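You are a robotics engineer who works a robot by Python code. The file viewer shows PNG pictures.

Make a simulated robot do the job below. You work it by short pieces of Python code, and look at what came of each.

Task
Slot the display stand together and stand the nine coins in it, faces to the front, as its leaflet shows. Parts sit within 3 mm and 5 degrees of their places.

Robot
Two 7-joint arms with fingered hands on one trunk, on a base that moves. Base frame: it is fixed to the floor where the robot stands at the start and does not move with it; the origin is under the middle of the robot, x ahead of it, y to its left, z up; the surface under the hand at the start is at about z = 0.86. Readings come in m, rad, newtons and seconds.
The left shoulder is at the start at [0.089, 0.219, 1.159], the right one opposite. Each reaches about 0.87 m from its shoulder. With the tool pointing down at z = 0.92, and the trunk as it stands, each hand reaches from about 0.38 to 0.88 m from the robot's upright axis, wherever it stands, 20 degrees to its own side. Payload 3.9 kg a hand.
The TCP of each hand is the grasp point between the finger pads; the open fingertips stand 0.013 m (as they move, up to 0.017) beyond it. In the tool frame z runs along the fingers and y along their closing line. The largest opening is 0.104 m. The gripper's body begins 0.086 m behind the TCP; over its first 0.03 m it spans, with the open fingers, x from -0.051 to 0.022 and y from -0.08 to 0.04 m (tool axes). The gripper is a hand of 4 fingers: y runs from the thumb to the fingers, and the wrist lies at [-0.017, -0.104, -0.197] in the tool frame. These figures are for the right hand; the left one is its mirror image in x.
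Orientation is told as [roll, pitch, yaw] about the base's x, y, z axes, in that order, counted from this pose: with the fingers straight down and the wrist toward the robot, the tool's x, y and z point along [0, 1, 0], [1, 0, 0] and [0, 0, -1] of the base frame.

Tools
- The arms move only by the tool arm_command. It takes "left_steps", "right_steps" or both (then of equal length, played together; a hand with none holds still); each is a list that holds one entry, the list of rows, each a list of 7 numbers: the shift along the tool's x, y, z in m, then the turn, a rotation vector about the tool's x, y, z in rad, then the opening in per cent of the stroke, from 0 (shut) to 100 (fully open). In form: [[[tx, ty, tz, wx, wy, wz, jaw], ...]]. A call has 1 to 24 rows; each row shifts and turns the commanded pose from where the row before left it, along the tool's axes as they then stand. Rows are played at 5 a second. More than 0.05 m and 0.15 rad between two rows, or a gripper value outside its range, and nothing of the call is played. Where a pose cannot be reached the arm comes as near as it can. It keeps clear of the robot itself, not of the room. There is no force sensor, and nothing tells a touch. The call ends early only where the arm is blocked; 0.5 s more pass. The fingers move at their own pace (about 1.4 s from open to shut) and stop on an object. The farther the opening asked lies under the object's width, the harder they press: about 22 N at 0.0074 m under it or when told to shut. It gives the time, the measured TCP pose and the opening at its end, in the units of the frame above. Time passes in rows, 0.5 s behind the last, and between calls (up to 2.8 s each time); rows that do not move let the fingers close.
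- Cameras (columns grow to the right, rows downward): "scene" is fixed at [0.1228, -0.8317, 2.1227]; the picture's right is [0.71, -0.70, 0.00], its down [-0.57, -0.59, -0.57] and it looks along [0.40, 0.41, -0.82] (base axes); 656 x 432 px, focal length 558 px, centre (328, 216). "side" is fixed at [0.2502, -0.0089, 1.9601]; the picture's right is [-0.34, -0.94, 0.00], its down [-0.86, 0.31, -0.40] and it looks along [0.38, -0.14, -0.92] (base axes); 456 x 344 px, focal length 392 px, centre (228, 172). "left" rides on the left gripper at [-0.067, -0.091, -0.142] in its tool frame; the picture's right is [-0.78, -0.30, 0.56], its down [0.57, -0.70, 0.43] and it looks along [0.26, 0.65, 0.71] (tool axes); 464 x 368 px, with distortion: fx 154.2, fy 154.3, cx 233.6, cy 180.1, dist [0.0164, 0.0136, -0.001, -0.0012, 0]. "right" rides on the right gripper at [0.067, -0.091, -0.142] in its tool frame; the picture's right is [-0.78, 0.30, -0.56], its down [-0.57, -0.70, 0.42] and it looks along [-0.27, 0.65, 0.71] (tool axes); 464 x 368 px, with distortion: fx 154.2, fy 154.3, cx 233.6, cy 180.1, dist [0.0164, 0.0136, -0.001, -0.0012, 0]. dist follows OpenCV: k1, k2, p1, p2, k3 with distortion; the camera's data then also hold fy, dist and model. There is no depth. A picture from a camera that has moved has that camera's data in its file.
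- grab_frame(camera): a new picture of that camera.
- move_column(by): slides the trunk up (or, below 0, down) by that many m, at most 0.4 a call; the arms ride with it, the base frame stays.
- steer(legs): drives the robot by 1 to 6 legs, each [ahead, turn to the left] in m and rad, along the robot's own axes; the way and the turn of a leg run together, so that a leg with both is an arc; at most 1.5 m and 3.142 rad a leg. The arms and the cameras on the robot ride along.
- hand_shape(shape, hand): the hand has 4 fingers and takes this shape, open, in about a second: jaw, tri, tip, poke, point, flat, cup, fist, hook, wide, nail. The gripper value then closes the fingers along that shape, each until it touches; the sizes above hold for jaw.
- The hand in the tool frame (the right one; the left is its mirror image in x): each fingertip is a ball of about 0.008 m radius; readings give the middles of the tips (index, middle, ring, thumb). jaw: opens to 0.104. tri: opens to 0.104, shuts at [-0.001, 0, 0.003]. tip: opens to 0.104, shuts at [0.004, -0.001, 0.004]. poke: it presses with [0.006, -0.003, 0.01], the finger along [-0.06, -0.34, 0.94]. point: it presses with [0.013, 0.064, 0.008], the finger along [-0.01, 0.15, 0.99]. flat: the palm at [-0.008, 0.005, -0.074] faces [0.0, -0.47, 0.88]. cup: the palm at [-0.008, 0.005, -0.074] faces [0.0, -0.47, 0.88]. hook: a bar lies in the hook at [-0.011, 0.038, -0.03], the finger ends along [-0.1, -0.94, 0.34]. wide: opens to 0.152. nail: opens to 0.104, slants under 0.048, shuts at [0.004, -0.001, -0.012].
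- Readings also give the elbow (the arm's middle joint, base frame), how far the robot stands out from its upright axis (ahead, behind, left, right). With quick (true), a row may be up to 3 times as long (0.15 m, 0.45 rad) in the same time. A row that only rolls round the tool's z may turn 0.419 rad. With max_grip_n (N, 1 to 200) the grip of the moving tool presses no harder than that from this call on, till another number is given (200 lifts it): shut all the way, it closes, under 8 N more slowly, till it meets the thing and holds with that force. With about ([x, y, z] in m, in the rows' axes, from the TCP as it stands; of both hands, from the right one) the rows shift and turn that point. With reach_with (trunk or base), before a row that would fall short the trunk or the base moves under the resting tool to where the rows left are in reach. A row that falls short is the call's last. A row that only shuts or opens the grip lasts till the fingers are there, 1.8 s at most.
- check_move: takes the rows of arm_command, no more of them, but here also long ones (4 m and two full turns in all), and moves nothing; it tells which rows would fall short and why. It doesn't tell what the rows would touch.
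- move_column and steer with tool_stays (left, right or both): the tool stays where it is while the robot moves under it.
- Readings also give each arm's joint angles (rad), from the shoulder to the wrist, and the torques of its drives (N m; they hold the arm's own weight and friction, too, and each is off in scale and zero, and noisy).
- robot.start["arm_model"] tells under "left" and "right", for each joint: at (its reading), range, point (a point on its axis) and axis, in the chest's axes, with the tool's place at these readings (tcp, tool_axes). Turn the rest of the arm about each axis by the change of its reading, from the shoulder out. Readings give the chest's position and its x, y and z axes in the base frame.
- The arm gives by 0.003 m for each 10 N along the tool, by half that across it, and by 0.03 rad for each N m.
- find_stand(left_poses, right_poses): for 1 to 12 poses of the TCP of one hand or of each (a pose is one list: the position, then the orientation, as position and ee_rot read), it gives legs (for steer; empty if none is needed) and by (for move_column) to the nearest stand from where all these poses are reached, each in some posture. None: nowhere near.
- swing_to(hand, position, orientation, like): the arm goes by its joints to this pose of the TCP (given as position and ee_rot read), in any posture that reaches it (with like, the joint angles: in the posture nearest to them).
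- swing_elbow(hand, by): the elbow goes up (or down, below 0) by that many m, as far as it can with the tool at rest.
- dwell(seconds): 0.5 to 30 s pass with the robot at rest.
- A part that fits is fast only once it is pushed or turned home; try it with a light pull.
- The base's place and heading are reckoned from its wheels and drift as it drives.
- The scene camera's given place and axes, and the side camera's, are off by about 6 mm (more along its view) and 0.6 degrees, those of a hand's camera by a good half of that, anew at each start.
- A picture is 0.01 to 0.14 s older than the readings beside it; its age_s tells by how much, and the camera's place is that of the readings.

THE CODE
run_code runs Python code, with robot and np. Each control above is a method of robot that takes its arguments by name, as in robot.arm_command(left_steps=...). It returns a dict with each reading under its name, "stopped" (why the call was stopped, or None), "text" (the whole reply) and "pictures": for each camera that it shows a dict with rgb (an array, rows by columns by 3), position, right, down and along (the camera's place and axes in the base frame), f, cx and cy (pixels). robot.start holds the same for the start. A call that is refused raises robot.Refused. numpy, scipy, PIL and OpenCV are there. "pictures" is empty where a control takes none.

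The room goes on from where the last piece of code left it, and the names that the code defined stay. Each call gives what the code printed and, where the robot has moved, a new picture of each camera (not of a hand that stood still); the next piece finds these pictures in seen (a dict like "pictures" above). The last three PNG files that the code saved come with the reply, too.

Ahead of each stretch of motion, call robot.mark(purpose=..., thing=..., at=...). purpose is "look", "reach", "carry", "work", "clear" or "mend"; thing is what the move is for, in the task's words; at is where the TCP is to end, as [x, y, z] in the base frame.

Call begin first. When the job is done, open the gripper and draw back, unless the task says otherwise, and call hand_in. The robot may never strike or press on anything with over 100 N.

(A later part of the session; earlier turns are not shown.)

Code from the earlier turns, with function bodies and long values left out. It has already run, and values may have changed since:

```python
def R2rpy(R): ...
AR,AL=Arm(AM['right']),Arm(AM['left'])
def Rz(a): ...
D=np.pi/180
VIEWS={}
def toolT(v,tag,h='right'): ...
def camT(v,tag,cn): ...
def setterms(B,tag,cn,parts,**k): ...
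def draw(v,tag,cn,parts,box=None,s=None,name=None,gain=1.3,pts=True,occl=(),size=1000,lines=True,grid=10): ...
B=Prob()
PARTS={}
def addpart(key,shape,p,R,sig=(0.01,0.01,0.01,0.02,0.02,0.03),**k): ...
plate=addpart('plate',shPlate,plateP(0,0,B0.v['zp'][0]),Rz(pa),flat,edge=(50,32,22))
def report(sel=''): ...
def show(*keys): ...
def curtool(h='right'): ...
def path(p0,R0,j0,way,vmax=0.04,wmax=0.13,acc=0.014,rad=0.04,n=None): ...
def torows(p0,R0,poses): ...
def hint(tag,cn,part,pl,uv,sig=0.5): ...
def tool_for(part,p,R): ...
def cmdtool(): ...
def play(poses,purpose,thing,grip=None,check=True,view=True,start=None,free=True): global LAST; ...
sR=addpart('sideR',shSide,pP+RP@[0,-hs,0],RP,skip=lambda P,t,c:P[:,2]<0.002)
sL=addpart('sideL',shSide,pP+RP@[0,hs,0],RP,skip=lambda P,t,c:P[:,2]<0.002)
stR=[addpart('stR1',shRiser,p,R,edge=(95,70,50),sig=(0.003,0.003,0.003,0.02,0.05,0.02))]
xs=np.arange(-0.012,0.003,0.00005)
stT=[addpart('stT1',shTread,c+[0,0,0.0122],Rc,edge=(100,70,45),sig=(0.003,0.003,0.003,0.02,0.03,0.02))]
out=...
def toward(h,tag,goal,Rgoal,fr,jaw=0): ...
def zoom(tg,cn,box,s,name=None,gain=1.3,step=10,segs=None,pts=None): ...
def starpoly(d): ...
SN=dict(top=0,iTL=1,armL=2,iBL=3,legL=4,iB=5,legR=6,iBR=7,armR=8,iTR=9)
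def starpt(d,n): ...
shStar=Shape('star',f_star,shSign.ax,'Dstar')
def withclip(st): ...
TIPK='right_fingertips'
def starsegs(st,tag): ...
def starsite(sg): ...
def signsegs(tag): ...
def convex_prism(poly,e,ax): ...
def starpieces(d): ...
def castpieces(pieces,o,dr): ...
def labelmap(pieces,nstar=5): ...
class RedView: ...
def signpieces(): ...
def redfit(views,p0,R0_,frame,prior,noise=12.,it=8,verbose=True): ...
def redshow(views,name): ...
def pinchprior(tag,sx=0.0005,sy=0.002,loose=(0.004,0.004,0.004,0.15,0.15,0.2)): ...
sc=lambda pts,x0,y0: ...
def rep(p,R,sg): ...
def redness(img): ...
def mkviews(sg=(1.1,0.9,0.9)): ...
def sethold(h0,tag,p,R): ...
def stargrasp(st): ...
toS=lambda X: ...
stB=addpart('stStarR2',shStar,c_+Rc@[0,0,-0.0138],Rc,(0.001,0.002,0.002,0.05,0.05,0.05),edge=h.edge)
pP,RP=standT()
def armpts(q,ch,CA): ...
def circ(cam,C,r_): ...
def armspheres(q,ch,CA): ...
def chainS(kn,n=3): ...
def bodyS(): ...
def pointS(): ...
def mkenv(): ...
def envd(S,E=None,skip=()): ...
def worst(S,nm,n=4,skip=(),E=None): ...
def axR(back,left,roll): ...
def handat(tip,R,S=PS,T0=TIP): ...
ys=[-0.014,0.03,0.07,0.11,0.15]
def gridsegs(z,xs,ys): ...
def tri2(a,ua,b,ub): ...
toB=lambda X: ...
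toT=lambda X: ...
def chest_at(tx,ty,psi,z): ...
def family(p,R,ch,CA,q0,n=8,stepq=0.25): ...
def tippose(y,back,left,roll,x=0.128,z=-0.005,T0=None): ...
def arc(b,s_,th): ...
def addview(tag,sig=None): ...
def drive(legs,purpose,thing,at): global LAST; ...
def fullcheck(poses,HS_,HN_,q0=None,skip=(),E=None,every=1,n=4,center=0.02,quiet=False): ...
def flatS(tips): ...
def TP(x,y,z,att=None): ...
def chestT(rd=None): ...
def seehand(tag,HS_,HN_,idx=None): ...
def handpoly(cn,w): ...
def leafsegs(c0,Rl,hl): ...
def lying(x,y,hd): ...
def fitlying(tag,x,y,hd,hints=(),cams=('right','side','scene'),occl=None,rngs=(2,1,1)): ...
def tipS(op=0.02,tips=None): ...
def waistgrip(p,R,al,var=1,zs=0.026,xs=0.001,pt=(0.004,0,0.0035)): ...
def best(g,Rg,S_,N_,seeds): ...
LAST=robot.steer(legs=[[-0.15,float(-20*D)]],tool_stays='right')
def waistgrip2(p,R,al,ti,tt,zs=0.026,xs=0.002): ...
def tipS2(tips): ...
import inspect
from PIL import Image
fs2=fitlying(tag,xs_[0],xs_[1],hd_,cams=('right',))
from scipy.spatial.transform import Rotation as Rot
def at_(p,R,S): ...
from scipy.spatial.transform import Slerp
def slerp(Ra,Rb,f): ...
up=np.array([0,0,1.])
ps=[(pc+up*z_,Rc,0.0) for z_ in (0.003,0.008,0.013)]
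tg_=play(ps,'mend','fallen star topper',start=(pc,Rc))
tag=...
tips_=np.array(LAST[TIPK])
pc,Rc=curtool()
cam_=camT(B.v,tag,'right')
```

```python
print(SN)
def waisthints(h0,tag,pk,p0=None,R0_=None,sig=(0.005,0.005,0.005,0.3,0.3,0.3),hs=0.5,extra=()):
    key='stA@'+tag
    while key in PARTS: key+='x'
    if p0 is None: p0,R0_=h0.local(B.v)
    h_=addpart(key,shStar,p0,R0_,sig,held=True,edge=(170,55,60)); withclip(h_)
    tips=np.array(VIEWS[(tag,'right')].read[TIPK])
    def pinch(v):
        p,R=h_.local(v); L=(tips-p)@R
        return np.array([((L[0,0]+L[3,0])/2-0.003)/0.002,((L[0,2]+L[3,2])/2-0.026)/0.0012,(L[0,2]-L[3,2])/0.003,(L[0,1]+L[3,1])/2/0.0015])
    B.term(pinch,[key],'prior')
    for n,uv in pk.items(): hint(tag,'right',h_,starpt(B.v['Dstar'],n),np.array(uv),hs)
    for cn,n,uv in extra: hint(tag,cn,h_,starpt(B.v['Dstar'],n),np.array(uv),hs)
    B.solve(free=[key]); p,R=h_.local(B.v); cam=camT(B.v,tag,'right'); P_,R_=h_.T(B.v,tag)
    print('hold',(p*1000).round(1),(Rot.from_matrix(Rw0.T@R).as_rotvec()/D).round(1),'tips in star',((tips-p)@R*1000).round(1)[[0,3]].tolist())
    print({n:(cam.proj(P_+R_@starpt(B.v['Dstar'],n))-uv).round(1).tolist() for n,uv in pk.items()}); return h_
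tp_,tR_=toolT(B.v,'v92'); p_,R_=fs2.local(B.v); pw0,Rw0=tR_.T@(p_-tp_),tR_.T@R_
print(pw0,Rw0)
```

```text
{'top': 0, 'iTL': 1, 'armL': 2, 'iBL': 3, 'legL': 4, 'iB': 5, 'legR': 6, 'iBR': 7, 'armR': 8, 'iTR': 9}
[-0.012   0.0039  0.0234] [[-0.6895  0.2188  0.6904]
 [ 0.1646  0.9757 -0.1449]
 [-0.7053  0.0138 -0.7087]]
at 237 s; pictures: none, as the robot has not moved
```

```python
pk={'top -':(216.2,198.5),'top +':(220.6,198.4),'armL -':(218.8,219.5),'armR -':(222.6,190.0),'armR +':(226.8,189.6),'iTL -':(219.3,207.5),'iTL +':(223.2,207.5),'ct ++':(233.3,204.3)}
hA=waisthints(None,tag,pk,pw0,Rw0)
def starsegs2(st,tag):
    p,R=st.T(B.v,tag); d=B.v['Dstar']; out=[]; P=starpoly(d)
    for sx in (-1,1): out.append([p+R@[sx*d[5],y,z] for y,z in P+P[:1]])
    for sy in '+-': out.append([p+R@starpt(d,n+sy) for n in ('ct -','cb -','gb -','gt -','gt +','gb +','cb +','ct +','ct -')])
    for n in ('ct -','cb -','cb +','ct +'): out.append([p+R@starpt(d,n+sy) for sy in '+-'])
    return out
zoom(tag,'right',(200,180,250,230),16,'z1.png',gain=2.2,segs=starsegs2(hA,tag)); show(hA.key)
```

```text
hold [-12.4   1.5  23.7] [ 0.3 -5.4  1.8] tips in star [[4.4, 16.2, 26.4], [5.1, -16.8, 26.1]]
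{'top -': [0.3, -0.4], 'top +': [-0.1, -0.5], 'armL -': [-0.4, 0.5], 'armR -': [0.2, 0.0], 'armR +': [-0.4, 0.1], 'iTL -': [0.2, 0.5], 'iTL +': [0.2, 0.3], 'ct ++': [0.1, -0.7]}
stA@v93 [-12.4   1.5  23.7] rot [ 0.31 -5.36  1.81] sd [0.89 1.06 1.14] [1.22 1.52 1.13]
at 237 s; pictures: z1.png
```

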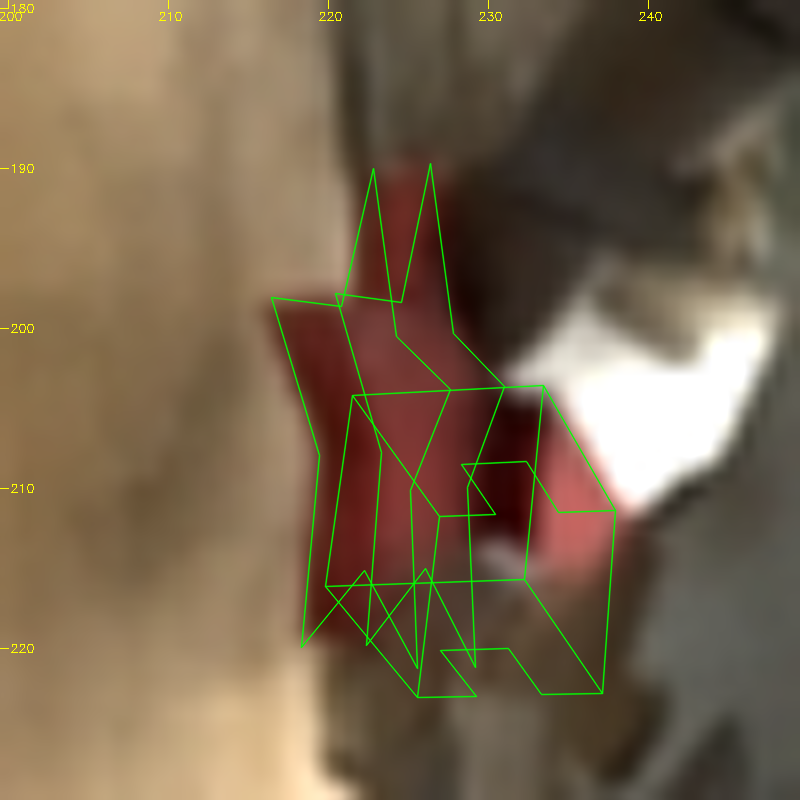

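```python
c_,Rc_=starsite(1); Rc_=Rz(np.arctan2(Rc_[1,0],Rc_[0,0])); RI=Rc_@Rz(np.pi)
gH,RH=tool_for(hA,c_+[0,0,0.013],RI)
tp,tR=cmdtool()
print('now',(toS(tp)*1000).round(0),R2rpy(tR)/D,'goal',(toS(gH)*1000).round(0),R2rpy(RH)/D,'turn',np.linalg.norm(Rot.from_matrix(tR.T@RH).as_rotvec())/D)
tips_=np.array(LAST[TIPK]); S_,N_=tipS2(tips_)
hp,hR=hA.local(B.v)
St=[np.r_[hp+hR@[0,y,z],r_] for y,z,r_ in ((0,0.008,0.011),(0,0.018,0.011),(0,0.032,0.011),(0,0.048,0.004),(0.016,0.038,0.004),(-0.016,0.038,0.004))]
S2=np.vstack([S_,St]); N2=list(N_)+['STAR']*len(St)
mid=Slerp([0,1],Rot.from_matrix([tR,RH]))
def frS(x,y,z): return pP+RP@np.array([x,y,z])/1000
way=[(frS(95,200,70),mid(0.15).as_matrix(),0),(frS(70,195,220),mid(0.7).as_matrix(),0),(gH+RP@[-0.01,0.04,0.025],RH,0),(gH,RH,0)]
ps=path(tp,tR,0,way,vmax=0.045,acc=0.018,rad=[0.04,0.06,0.025,0]); print(len(ps))
q_=fullcheck(ps,S2,N2)
```

```text
now [112. 177.  10.] [-43.3767  -9.6823  21.6737] goal [ 78.  69. 252.] [  49.5375    9.5699 -110.5797] turn 148.01257577026828
24
0 e 0.000 m 1.04 [ 0.81  1.08 -1.29  1.47 -0.01 -0.88  0.99] STAR-table 10; itip-table 18; STAR-plate 18; ttip-table 19
1 e 0.000 m 1.00 [ 0.78  1.08 -1.23  1.51 -0.02 -0.94  1.03] cam-coins 23; STAR-table 24; STAR-plate 26; ttip-table 31
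2 e 0.000 m 0.95 [ 0.76  1.08 -1.16  1.57 -0.02 -1.02  1.1 ] cam-coins 26
3 e 0.000 m 0.90 [ 0.73  1.07 -1.1   1.61 -0.03 -1.11  1.17] curl-shelf2 40
4 e 0.000 m 0.83 [ 0.71  1.06 -1.04  1.64 -0.04 -1.18  1.25] curl-shelf2 38
5 e 0.000 m 0.77 [ 0.69  1.04 -0.98  1.66 -0.06 -1.24  1.32] curl-sign 36; curl-shelf2 38
6 e 0.000 m 0.70 [ 0.67  1.02 -0.93  1.68 -0.07 -1.3   1.39] curl-sign 29
7 e 0.000 m 0.64 [ 0.65  0.99 -0.87  1.69 -0.09 -1.37  1.46] curl-sign 25; curl-post1 38
8 e 0.000 m 0.58 [ 0.63  0.95 -0.8   1.7  -0.11 -1.43  1.51] curl-sign 23; curl-post1 34
9 e 0.000 m 0.52 [ 0.61  0.9  -0.73  1.7  -0.14 -1.49  1.56] curl-sign 23; curl-post1 32
10 e 0.000 m 0.46 [ 0.59  0.84 -0.65  1.7  -0.18 -1.55  1.6 ] curl-sign 25; curl-post1 31
11 e 0.000 m 0.41 [ 0.57  0.76 -0.57  1.69 -0.24 -1.6   1.63] curl-sign 28; curl-post1 33
12 e 0.000 m 0.37 [ 0.56  0.65 -0.47  1.68 -0.32 -1.63  1.64] curl-sign 33; curl-post1 38
13 e 0.000 m 0.35 [ 0.56  0.53 -0.36  1.66 -0.43 -1.66  1.63] curl-sign 40
14 e 0.000 m 0.35 [ 0.57  0.39 -0.24  1.63 -0.56 -1.66  1.62] 
15 e 0.000 m 0.37 [ 0.59  0.25 -0.11  1.61 -0.69 -1.64  1.62] index-sign 37; itip-sign 37; STAR-sign 38
16 e 0.000 m 0.39 [ 0.62  0.15  0.01  1.6  -0.79 -1.62  1.63] STAR-sign 28; itip-sign 31; index-sign 32
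17 e 0.000 m 0.41 [ 0.66  0.07  0.12  1.59 -0.86 -1.6   1.66] STAR-sign 17; itip-sign 28; index-sign 32; STAR-post1 33
18 e 0.000 m 0.41 [ 0.7   0.02  0.21  1.58 -0.91 -1.59  1.71] STAR-sign 13; STAR-post1 30; itip-sign 33; index-sign 39
19 e 0.000 m 0.39 [ 0.75 -0.01  0.29  1.57 -0.95 -1.6   1.76] STAR-sign 18; STAR-post1 33
20 e 0.000 m 0.37 [ 0.81 -0.03  0.37  1.56 -0.98 -1.6   1.82] STAR-sign 28
21 e 0.000 m 0.36 [ 0.84 -0.04  0.45  1.55 -0.99 -1.59  1.86] STAR-sign 29
22 e 0.000 m 0.37 [ 0.83 -0.03  0.5   1.54 -0.98 -1.54  1.85] STAR-sign 16; ttip-sign 37; itip-sign 38
23 e 0.000 m 0.38 [ 0.82 -0.03  0.52  1.53 -0.97 -1.51  1.84] STAR-sign 10; ttip-sign 31; itip-sign 31; index-sign 35
at 237 s; pictures: none, as the robot has not moved
```

```python
gS=gH+RP@[-0.004,0.105,0.006]
way=[(frS(95,200,70),mid(0.15).as_matrix(),0),(frS(68,195,200),mid(0.7).as_matrix(),0),(gS,RH,0)]
ps=path(tp,tR,0,way,vmax=0.045,wmax=0.14,acc=0.018,rad=[0.04,0.06,0]); print(len(ps))
q_=fullcheck(ps,S2,N2,every=2)
```

```text
21
0 e 0.000 m 1.04 [ 0.81  1.08 -1.28  1.48 -0.01 -0.88  0.99] STAR-table 11; STAR-plate 19; itip-table 19; ttip-table 19
2 e 0.000 m 0.94 [ 0.75  1.08 -1.15  1.58 -0.02 -1.04  1.12] cam-coins 29
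4 e 0.000 m 0.81 [ 0.7   1.05 -1.03  1.65 -0.05 -1.2   1.29] curl-shelf2 37
6 e 0.000 m 0.67 [ 0.65  1.   -0.9   1.68 -0.09 -1.34  1.45] curl-sign 27; curl-post1 39
8 e 0.000 m 0.54 [ 0.6   0.91 -0.76  1.69 -0.14 -1.47  1.58] curl-sign 23; curl-post1 32
10 e 0.000 m 0.42 [ 0.56  0.76 -0.59  1.69 -0.25 -1.58  1.66] curl-sign 30; curl-post1 33
12 e 0.000 m 0.36 [ 0.54  0.52 -0.37  1.65 -0.45 -1.65  1.68] curl-sign 37; index-sign 39
14 e 0.000 m 0.37 [ 0.57  0.23 -0.12  1.59 -0.71 -1.63  1.69] index-sign 35; itip-sign 40
16 e 0.000 m 0.39 [ 0.67  0.03  0.09  1.54 -0.9  -1.61  1.78] index-sign 34; itip-sign 34; STAR-sign 38
18 e 0.000 m 0.34 [ 0.78 -0.06  0.24  1.49 -0.99 -1.63  1.94] STAR-sign 35; itip-sign 38; index-sign 40
20 e 0.000 m 0.30 [ 0.84 -0.1   0.32  1.46 -1.03 -1.64  2.02] STAR-sign 37
at 237 s; pictures: none, as the robot has not moved
```

```python
tg_=play(ps,'mend','fallen star topper',start=(tp,tR))
if tg_: tag=tg_
zoom(tag,'right',(200,180,250,230),16,'z1.png',gain=1.8,segs=starsegs2(hA,tag))
P_,R_=hA.T(B.v,tag)
ims=[]
for cn in ('scene','side'):
    uv=camT(B.v,tag,cn).proj(P_+R_@[0,0,0.026]).astype(int)
    ims.append(np.vstack([zoom(tag,cn,(uv[0]-18,uv[1]-18,uv[0]+18,uv[1]+18),14,gain=1.4,segs=sg_) for sg_ in (None,starsegs2(hA,tag))]))
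Image.fromarray(np.hstack(ims)).save('z2.png')
```

```text
t 241.8 stopped None pos [0.7473, -0.3723, 1.1342] rpy [  49.5    9.4 -110.5] w 0.0155 
 q [0.764, 0.613, -0.372, 1.602, -0.126, -2.011, 2.539] elbow [0.3712, -0.3852, 1.0814] chest z 1.2237 
 tau [15.87, 4.85, 6.16, 5.21, -1.78, 0.16, -0.01] 
 tips [[0.0086, 0.0136, 0.004], [-0.0105, -0.0014, -0.0576], [-0.0298, -0.0046, -0.0641], [-0.0013, -0.0182, 0.0028]]
["right joints allow a turn about the tool's z of: [1.396, -6.283]"]
v94 21 rows; off goal mm [-0.19 -0.08 -1.7 ] deg [-0.06 -0.11 -0.1 ]
at 242 s; pictures: scene, right, side, z1.png, z2.png
```

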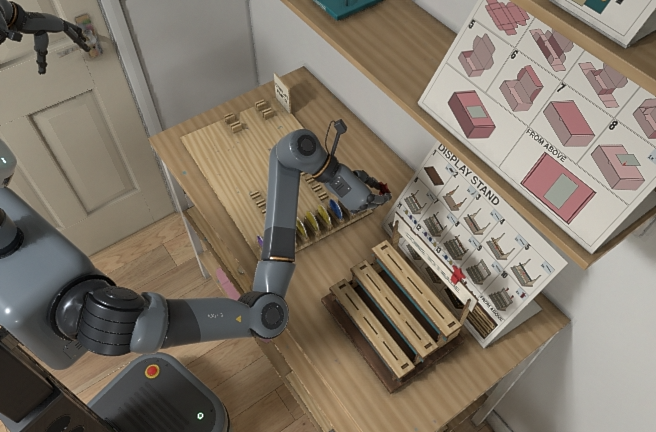

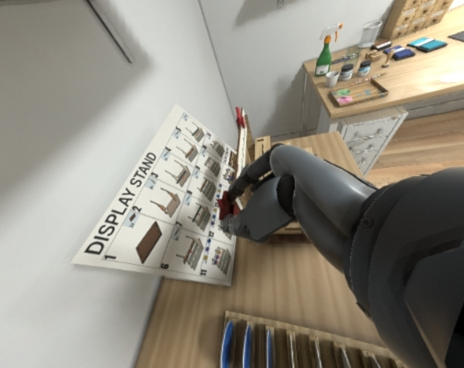

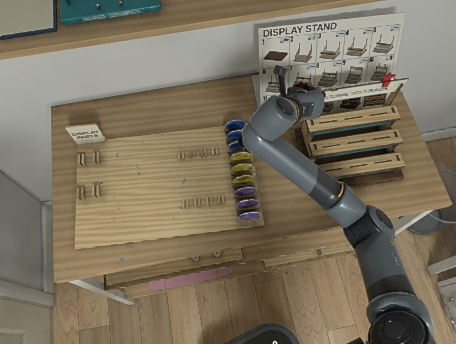

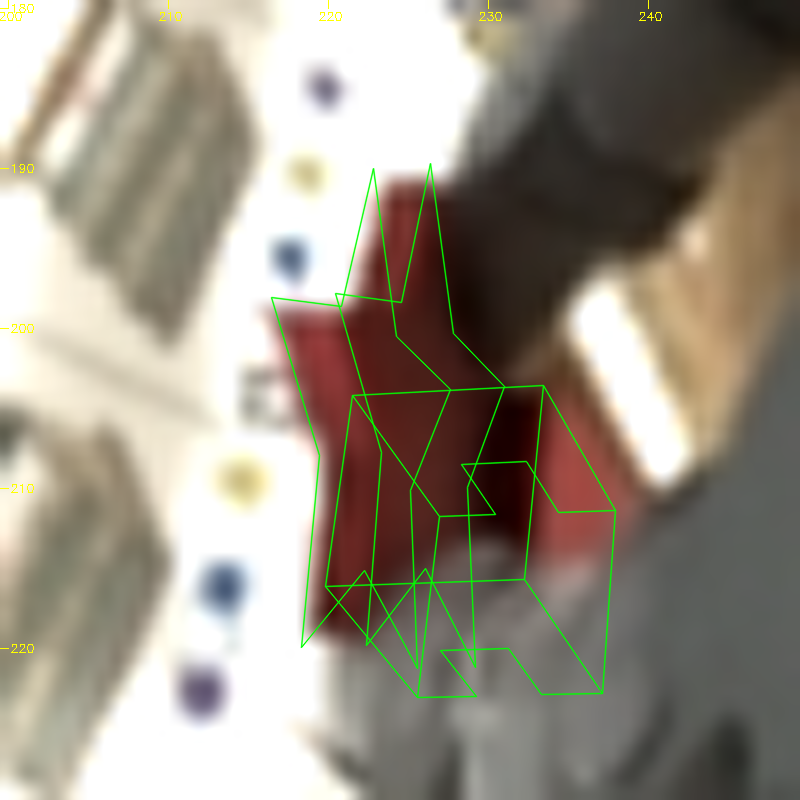

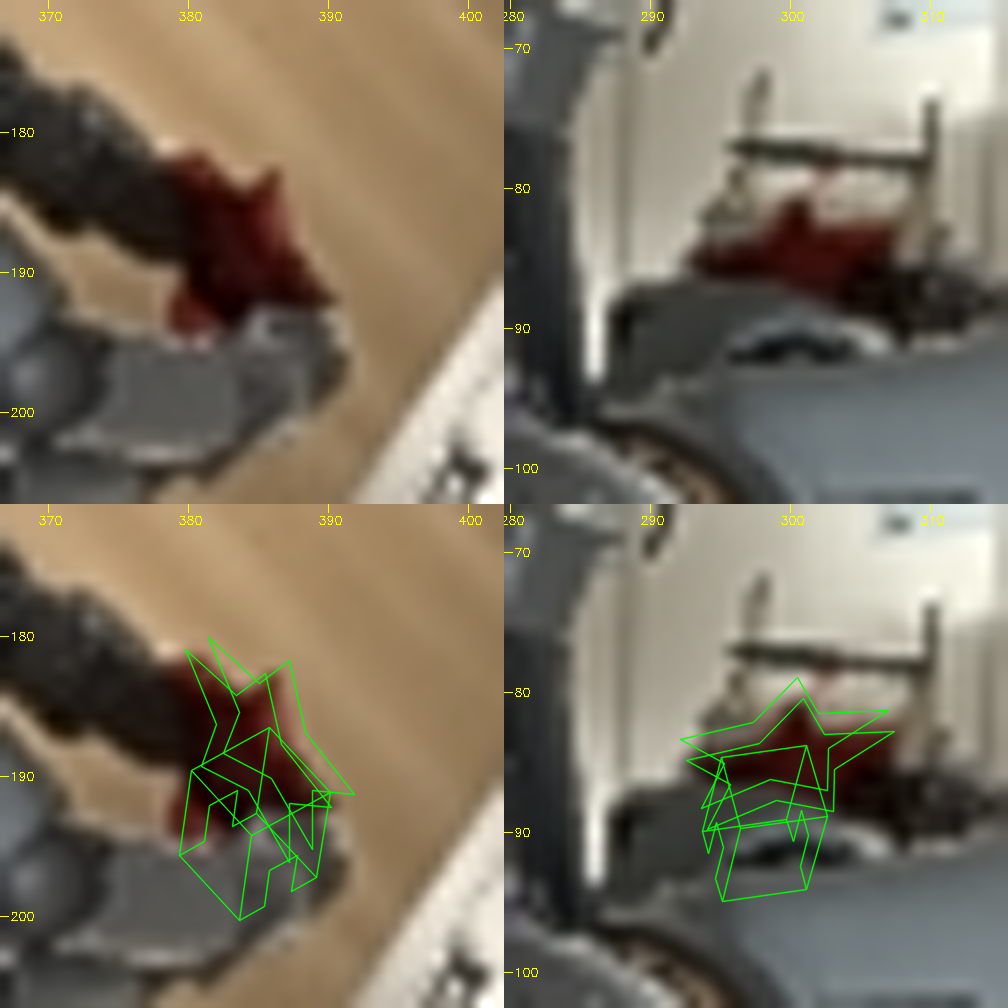

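```python
zoom(tag,'right',(205,182,250,227),18,'z1.png',gain=1.3)
zoom(tag,'right',(200,95,290,225),7,'z2.png',gain=1.0,segs=signsegs(tag)+starsegs2(stB,tag))
print(AR.lim if hasattr(AR,'lim') else [a for a in dir(AR) if not a.startswith('_')])
```

```text
['Rt', 'a', 'fk', 'ik', 'p', 'q0', 'rng', 'tcp']
at 242 s; pictures: z1.png, z2.png
```

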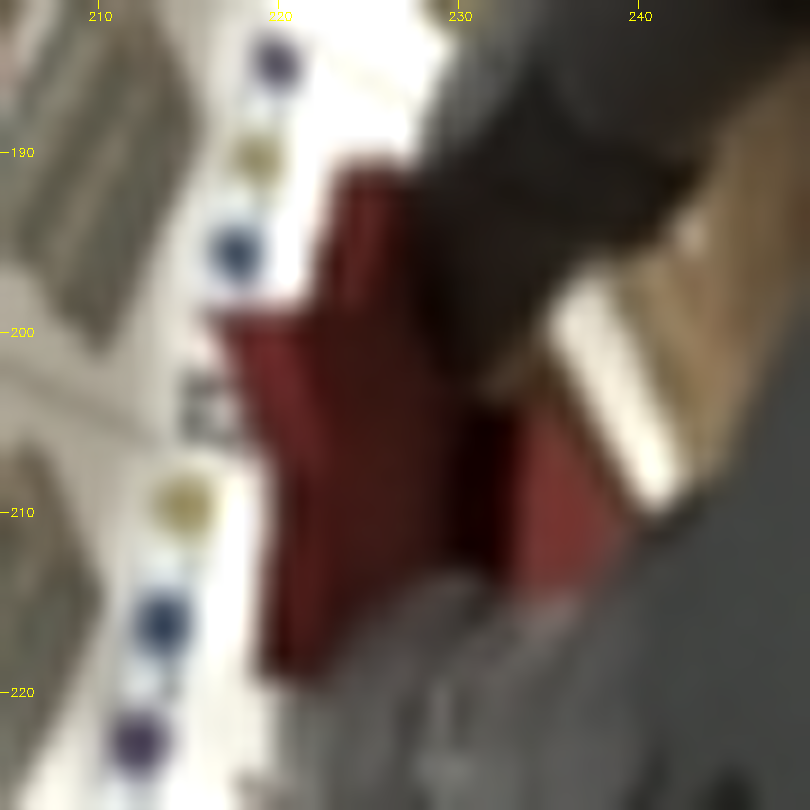

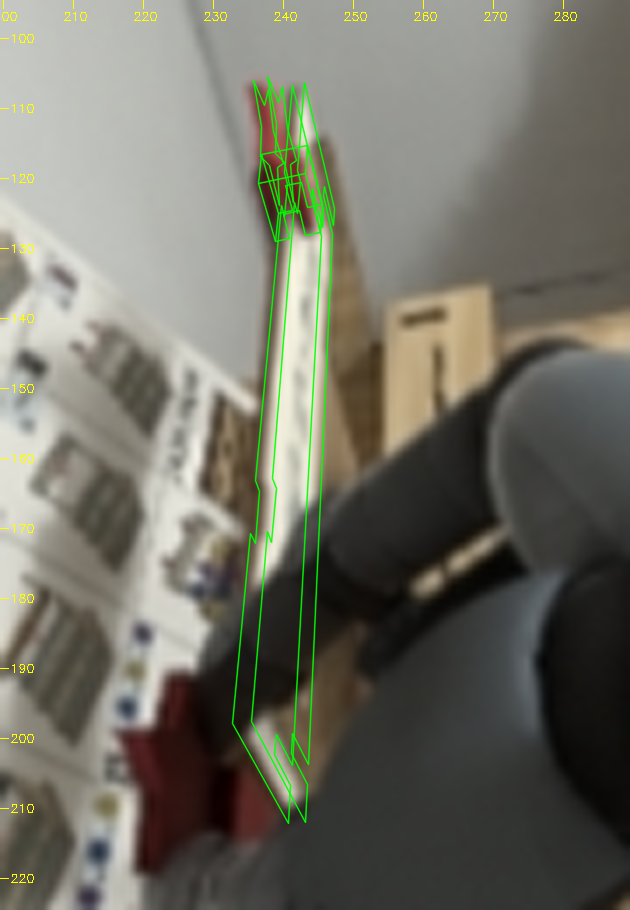

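```python
print(AR.rng)
for rng in (3,2,1):
    setterms(B,tag,'right',[sL,sR]+stT+stR+[stB,stB.clip,plate],rng=rng,step=4,occl=[hA,hA.clip])
    B.solve(free=['d_'+tag+'right'])
show('d_'+tag+'right'); report(tag+'|')
zoom(tag,'right',(200,95,330,255),6,'z2.png',gain=1.0,segs=signsegs(tag)+starsegs2(stB,tag))
draw(tag,'right',[sL,sR]+stT+stR+[plate],name='z1.png') if False else None
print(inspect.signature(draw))
```

```text
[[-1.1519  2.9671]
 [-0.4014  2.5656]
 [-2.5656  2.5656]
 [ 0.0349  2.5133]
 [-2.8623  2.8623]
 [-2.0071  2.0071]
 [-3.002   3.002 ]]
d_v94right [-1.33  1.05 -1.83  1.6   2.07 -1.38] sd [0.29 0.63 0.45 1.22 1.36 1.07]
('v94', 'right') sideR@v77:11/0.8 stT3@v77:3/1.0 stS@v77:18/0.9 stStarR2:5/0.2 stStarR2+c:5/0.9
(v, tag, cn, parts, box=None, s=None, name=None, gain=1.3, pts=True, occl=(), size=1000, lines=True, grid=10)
at 242 s; pictures: z2.png
```

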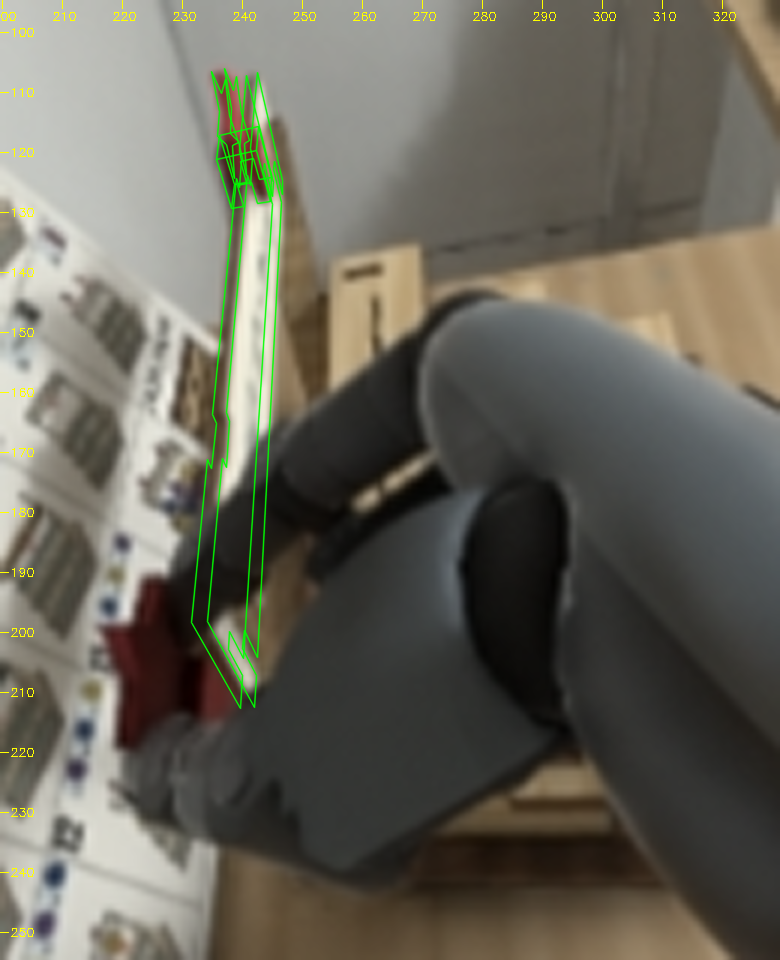

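```python
pk={'top -':(216.2,198.8),'top +':(220.6,198.6),'armL -':(218.7,219.5),'armR -':(222.8,190.2),'armR +':(226.8,190.0),'iTL -':(219.4,207.5),'iTL +':(223.0,207.5),'ct ++':(233.5,204.0),'cb ++':(239.0,211.0)}
hA=waisthints(hA,tag,pk,sig=(0.002,0.002,0.002,0.05,0.05,0.05))
gH,RH=tool_for(hA,c_+[0,0,0.012],RI)
tp,tR=curtool(); print((toS(tp)*1000).round(1),(toS(toolT(B.v,tag)[0])*1000).round(1),(toS(gH)*1000).round(1))
ps=path(tp,tR,0,[(gH+RP@[0,0.035,0.007],RH,0),(gH,RH,0)],vmax=0.035,acc=0.012,rad=[0.025,0]); print(len(ps))
q_=fullcheck(ps,S2,N2)
print(robot.check_move(right_steps=[torows(tp,tR,ps)])['text'] if True else '')
```

```text
hold [-13.3   2.1  23.5] [ 0.7 -6.7  1.4] tips in star [[4.1, 16.0, 26.8], [5.6, -17.2, 25.6]]
{'top -': [0.1, -0.4], 'top +': [-0.3, -0.5], 'armL -': [-0.3, 0.6], 'armR -': [0.2, -0.1], 'armR +': [-0.2, -0.2], 'iTL -': [0.1, 0.6], 'iTL +': [0.4, 0.4], 'ct ++': [0.3, -0.5], 'cb ++': [-0.3, 0.2]}
[ 71.  172.5 255.6] [ 71.  172.5 255.6] [ 78.2  69.3 251.4]
6
0 e 0.000 m 0.08 [ 0.72  0.38 -0.14  1.56 -0.45 -1.93  2.32] STAR-sign 29; itip-sign 38
1 e 0.000 m 0.21 [ 0.73  0.19  0.07  1.54 -0.69 -1.8   2.14] STAR-sign 18; itip-sign 36; STAR-post1 37
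2 e 0.000 m 0.32 [ 0.75  0.09  0.24  1.54 -0.82 -1.68  2.02] STAR-sign 16; STAR-post1 30; itip-sign 37; ttip-sign 37
3 e 0.000 m 0.41 [ 0.76  0.05  0.36  1.55 -0.87 -1.6   1.94] STAR-sign 14; STAR-post1 35; ttip-sign 35; itip-sign 35
4 e 0.000 m 0.43 [ 0.78  0.02  0.43  1.55 -0.89 -1.55  1.9 ] STAR-sign 11; ttip-sign 32; itip-sign 32; index-sign 36
5 e 0.000 m 0.41 [ 0.79  0.01  0.47  1.55 -0.91 -1.52  1.87] STAR-sign 9; ttip-sign 31; itip-sign 31; index-sign 34
every row is in reach
right fingertips at the last pose, as now bent (base frame): [[0.739, -0.492, 1.131], [0.687, -0.461, 1.158], [0.672, -0.45, 1.148], [0.744, -0.459, 1.131]]
at 242 s; pictures: scene, side
```

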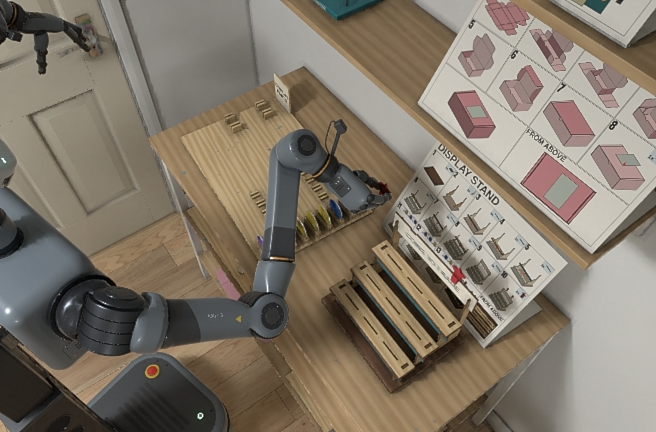

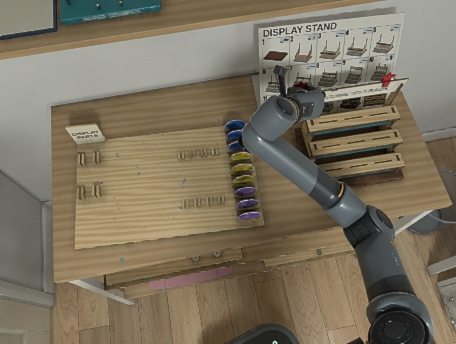

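```python
tg_=play(ps,'carry','star topper')
if tg_: tag=tg_
for rng in (3,2,1):
    setterms(B,tag,'right',[sL,sR]+stT+stR+[stB,stB.clip,plate],rng=rng,step=4,occl=[hA,hA.clip])
    B.solve(free=['d_'+tag+'right'])
show('d_'+tag+'right'); report(tag+'|')
a_=zoom(tag,'right',(195,150,265,280),7,gain=1.1); b_=zoom(tag,'right',(195,150,265,280),7,gain=1.1,segs=signsegs(tag)+starsegs2(hA,tag))
Image.fromarray(np.hstack([a_,b_])).save('z1.png')
def twoviews(h_,name,half=20,s=13,z=0.015):
    P_,R_=h_.T(B.v,tag); ims=[]
    for cn in ('scene','side'):
        uv=camT(B.v,tag,cn).proj(P_+R_@[0,0,z]).astype(int)
        ims.append(np.vstack([zoom(tag,cn,(uv[0]-half,uv[1]-half,uv[0]+half,uv[1]+half),s,gain=1.3,segs=sg_) for sg_ in (None,starsegs2(h_,tag)+signsegs(tag))]))
    Image.fromarray(np.hstack(ims)).save(name)
twoviews(hA,'z2.png')
```

```text
t 243.5 stopped None pos [0.7377, -0.4754, 1.1295] rpy [  50.4   10.  -109.8] w 0.0155 
 q [0.597, 0.756, -0.194, 1.665, -0.058, -1.855, 2.447] elbow [0.3348, -0.4402, 1.0722] chest z 1.2237 
 tau [14.8, 6.23, 6.99, 5.17, -1.88, 0.16, 0.06] 
 tips [[0.0086, 0.0136, 0.004], [-0.0105, -0.0014, -0.0576], [-0.0298, -0.0046, -0.0641], [-0.0013, -0.0182, 0.0028]]
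["right joints allow a turn about the tool's z of: [1.92, -6.283]"]
v95 6 rows; off goal mm [ 3.62  0.01 -0.17] deg [-0.1   0.17  0.05]
d_v95right [-1.47 -0.22 -2.43  0.17 -2.75 -2.09] sd [0.11 0.11 0.18 0.82 0.66 0.53]
('v95', 'right') sideL@v77:21/1.5 sideR@v77:4/0.6 stT1@v77:2/3.0 stT2@v77:12/1.1 stT3@v77:8/1.8 stR2@v77:2/0.9 stR3@v77:1/0.9 stS@v77:21/0.6 stStarR2:6/1.2 stStarR2+c:4/0.8
at 243 s; pictures: scene, right, side, z1.png, z2.png
```

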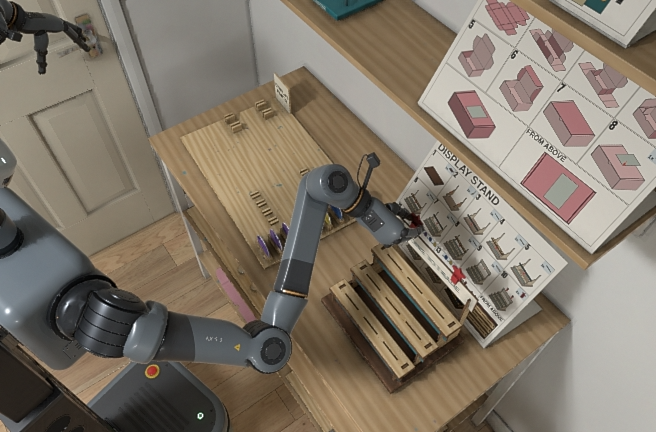

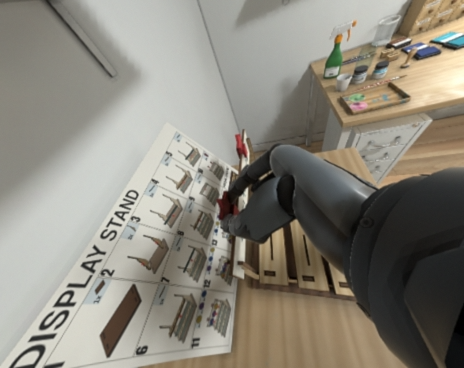

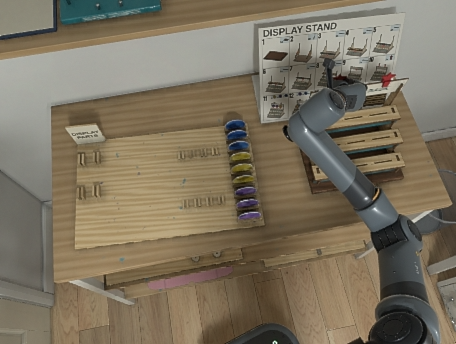

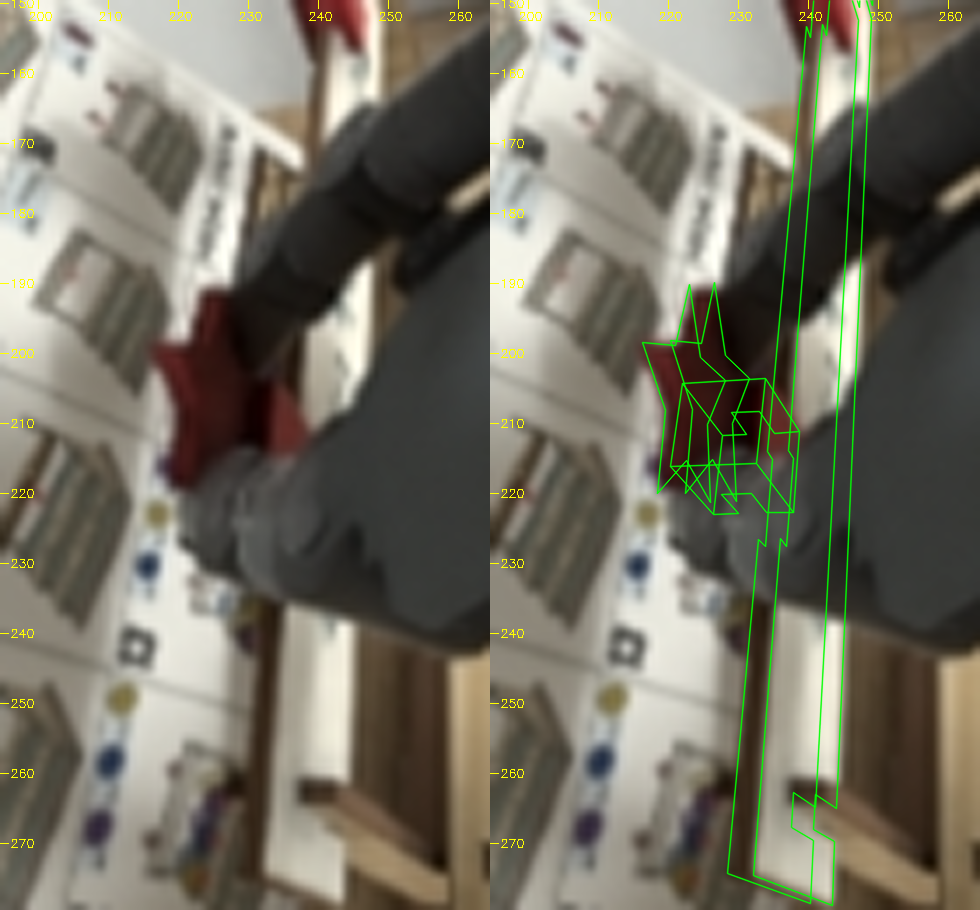

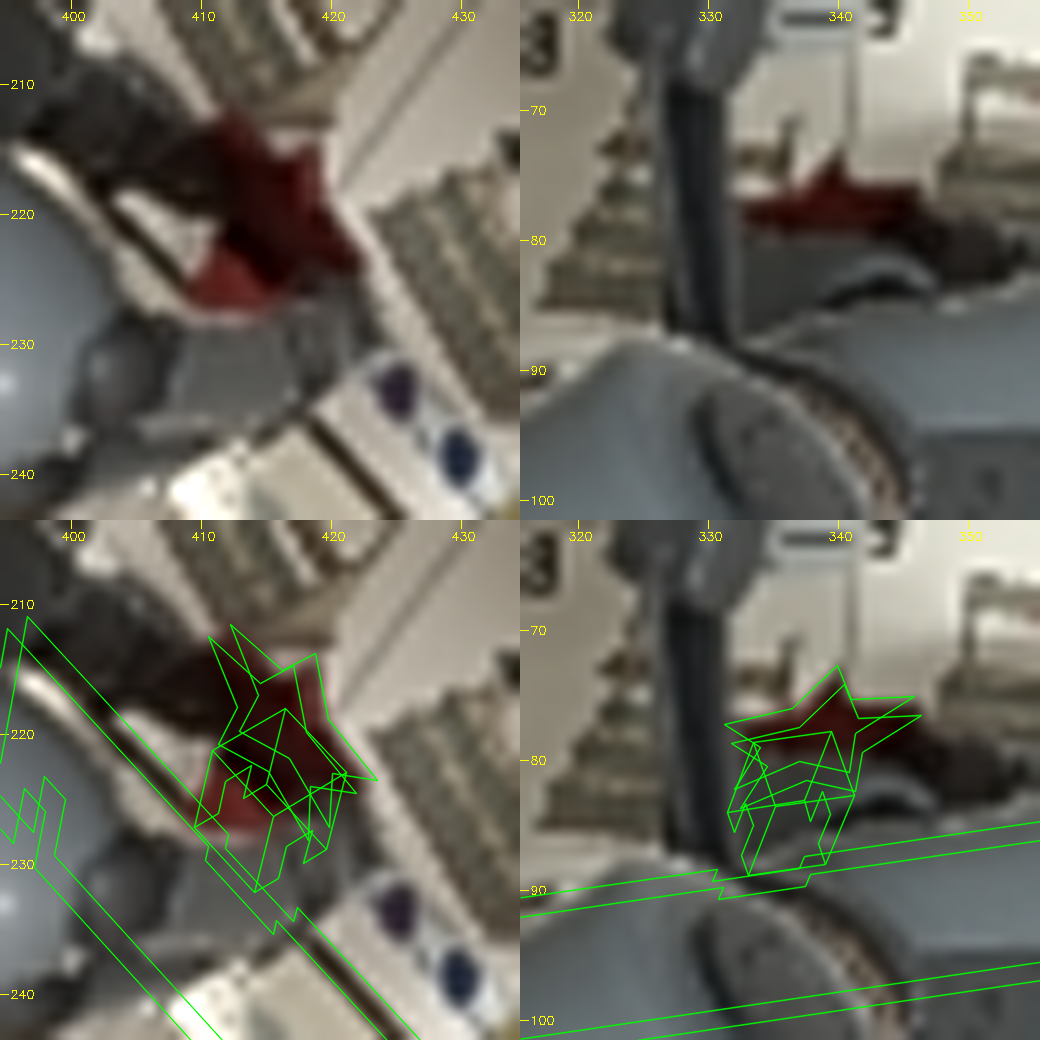

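```python
def repW(h_,tg=None):
    tg=tg or tag; c_,Rc=starsite(1); P_,R_=h_.T(B.v,tg)
    print('in notch frame',(Rc.T@(P_-c_)*1000).round(2),(Rot.from_matrix(Rc.T@R_@Rz(np.pi)).as_rotvec()/D).round(1))
repW(hA)
from scipy.ndimage import map_coordinates
def signprofile(tg,cn,ys,hw=0.008):
    """brightness across the sign's top at places y (m, sign frame), against x on the plane of the top"""
    c_,Rc=starsite(0); cam=camT(B.v,tg,cn); img=VIEWS[(tg,cn)].img.mean(2); xs=np.linspace(-hw,hw,65); out=[]
    for y0,y1 in ys:
        pr=[]
        for y in np.linspace(y0,y1,12):
            uv=np.array([cam.proj(c_+Rc@[x,y,0]) for x in xs]); pr.append(map_coordinates(img,[uv[:,1],uv[:,0]],order=3))
        out.append(np.mean(pr,0))
    return xs,out
import matplotlib; matplotlib.use('Agg'); import matplotlib.pyplot as plt
ys=[(0.105,0.115),(0.115,0.13),(0.13,0.14),(-0.03,-0.015),(-0.055,-0.04),(0.04,0.055)]
xs,out=signprofile(tag,'right',ys)
plt.figure(figsize=(9,5))
for y,o in zip(ys,out): plt.plot(xs*1000,o,label=str(y))
plt.legend(); plt.grid(); plt.savefig('z1.png',dpi=90); plt.close()
print(B.v['Dsign'])
zoom(tag,'right',(205,182,250,227),18,'z2.png',gain=1.6)
```

```text
in notch frame [ 0.06  0.25 11.39] [-0.   0.4 -0. ]
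Traceback (most recent call last):
  File "code209", line 15, in <module>
    import matplotlib; matplotlib.use('Agg'); import matplotlib.pyplot as plt
    ^^^^^^^^^^^^^^^^^
ModuleNotFoundError: No module named 'matplotlib'
at 243 s; pictures: none, as the robot has not moved
```

```python
ys=[(0.105,0.115),(0.115,0.13),(0.13,0.14),(-0.03,-0.015),(-0.055,-0.04),(0.04,0.055)]
xs,out=signprofile(tag,'right',ys)
print((xs[::4]*1000).round(0))
for y,o in zip(ys,out): print(y,o[::4].round(0).astype(int).tolist())
print(B.v['Dsign'])
zoom(tag,'right',(205,182,250,227),18,'z2.png',gain=1.6)
zoom(tag,'right',(215,235,260,285),16,'z1.png',gain=1.2,segs=signsegs(tag))
```

```text
[-8. -7. -6. -5. -4. -3. -2. -1.  0.  1.  2.  3.  4.  5.  6.  7.  8.]
(0.105, 0.115) [164, 152, 145, 143, 141, 122, 81, 47, 35, 40, 63, 94, 108, 109, 114, 130, 150]
(0.115, 0.13) [126, 130, 138, 144, 146, 125, 78, 44, 36, 39, 49, 60, 67, 67, 70, 76, 81]
(0.13, 0.14) [133, 131, 125, 124, 125, 111, 73, 48, 45, 49, 54, 57, 57, 62, 69, 65, 58]
(-0.03, -0.015) [99, 112, 126, 139, 144, 134, 112, 88, 75, 79, 99, 127, 149, 159, 161, 161, 159]
(-0.055, -0.04) [133, 149, 163, 171, 170, 154, 123, 91, 72, 69, 80, 98, 122, 141, 150, 154, 155]
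(0.04, 0.055) [139, 144, 145, 143, 135, 111, 77, 49, 38, 39, 44, 43, 34, 23, 17, 15, 13]
[0.1345 0.0538 0.1206 0.0061 0.0178 0.0045 0.0701 0.0182 0.0043]
at 243 s; pictures: z2.png, z1.png
```

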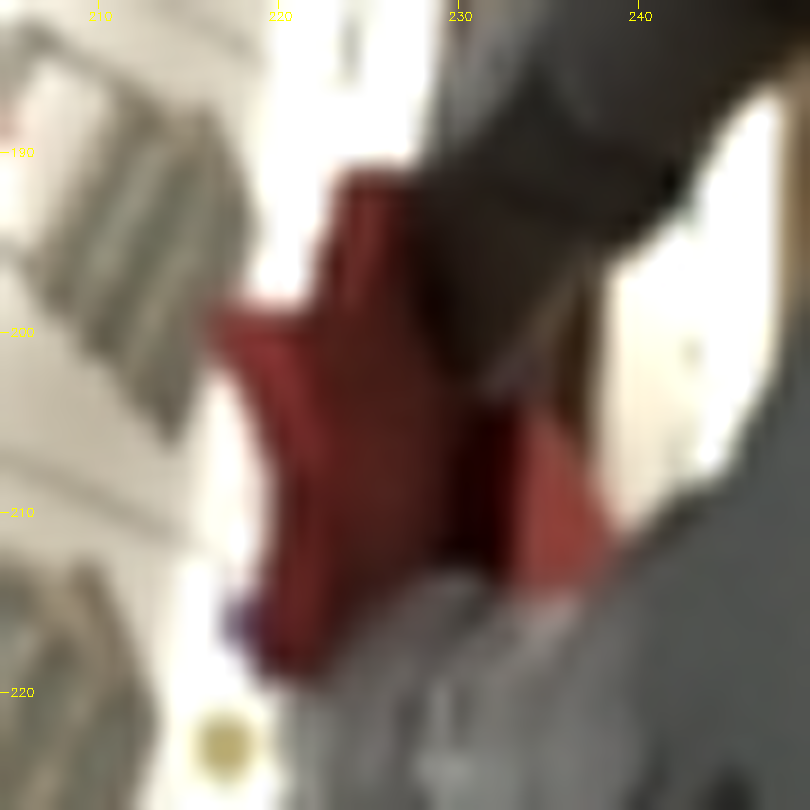

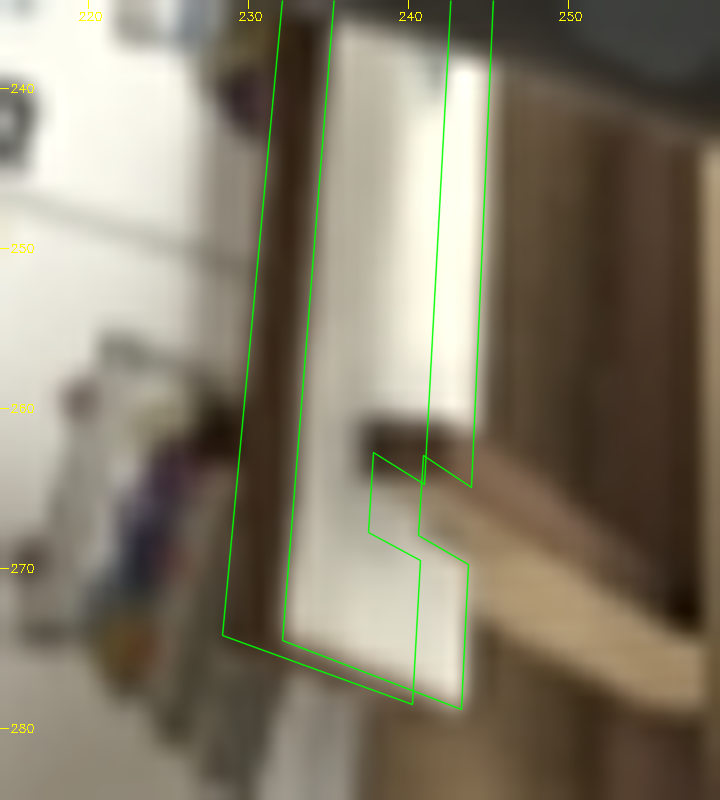

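```python
c_,Rc_=starsite(1); RI=Rc_@Rz(np.pi)
ps=toward(hA,tag,c_+Rc_@[0,0.0003,-0.0065],RI,[(0.6,0.3),(1,0.55),(1,0.75),(1,0.9),(1,1)])
tg_=play(ps,'carry','star topper')
if tg_: tag=tg_
def handfit(tag,occl=()):
    for rng in (3,2,1):
        setterms(B,tag,'right',[sL,sR]+stT+stR+[stB,stB.clip,plate],rng=rng,step=4,occl=list(occl))
        B.solve(free=['d_'+tag+'right'])
    show('d_'+tag+'right')
handfit(tag,[hA,hA.clip]); repW(hA)
a_=zoom(tag,'right',(205,180,250,230),12,gain=1.5); b_=zoom(tag,'right',(205,180,250,230),12,gain=1.5,segs=signsegs(tag)+starsegs2(hA,tag))
Image.fromarray(np.hstack([a_,b_])).save('z1.png'); twoviews(hA,'z2.png')
```

```text
t 244.7 stopped None pos [0.7359, -0.476, 1.1116] rpy [  50.9   10.2 -109.8] w 0.0155 
 q [0.555, 0.742, -0.195, 1.67, -0.079, -1.819, 2.473] elbow [0.3321, -0.4401, 1.0626] chest z 1.2237 
 tau [13.72, 6.27, 7.25, 6.26, -1.82, 0.2, -0.01] 
 tips [[0.0086, 0.0136, 0.004], [-0.0105, -0.0014, -0.0576], [-0.0298, -0.0046, -0.0641], [-0.0013, -0.0182, 0.0028]]
["right joints allow a turn about the tool's z of: [1.92, -6.283]"]
v96 5 rows; off goal mm [ 2.52 -0.69  0.16] deg [ 0.02 -0.29  0.1 ]
d_v96right [-0.75 -0.19 -1.61 -0.46 -2.15 -0.87] sd [0.1  0.1  0.17 0.79 0.67 0.51]
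in notch frame [ 0.36 -0.43 -6.69] [ 0.1 -0.2 -0. ]
at 245 s; pictures: scene, right, side, z1.png, z2.png
```

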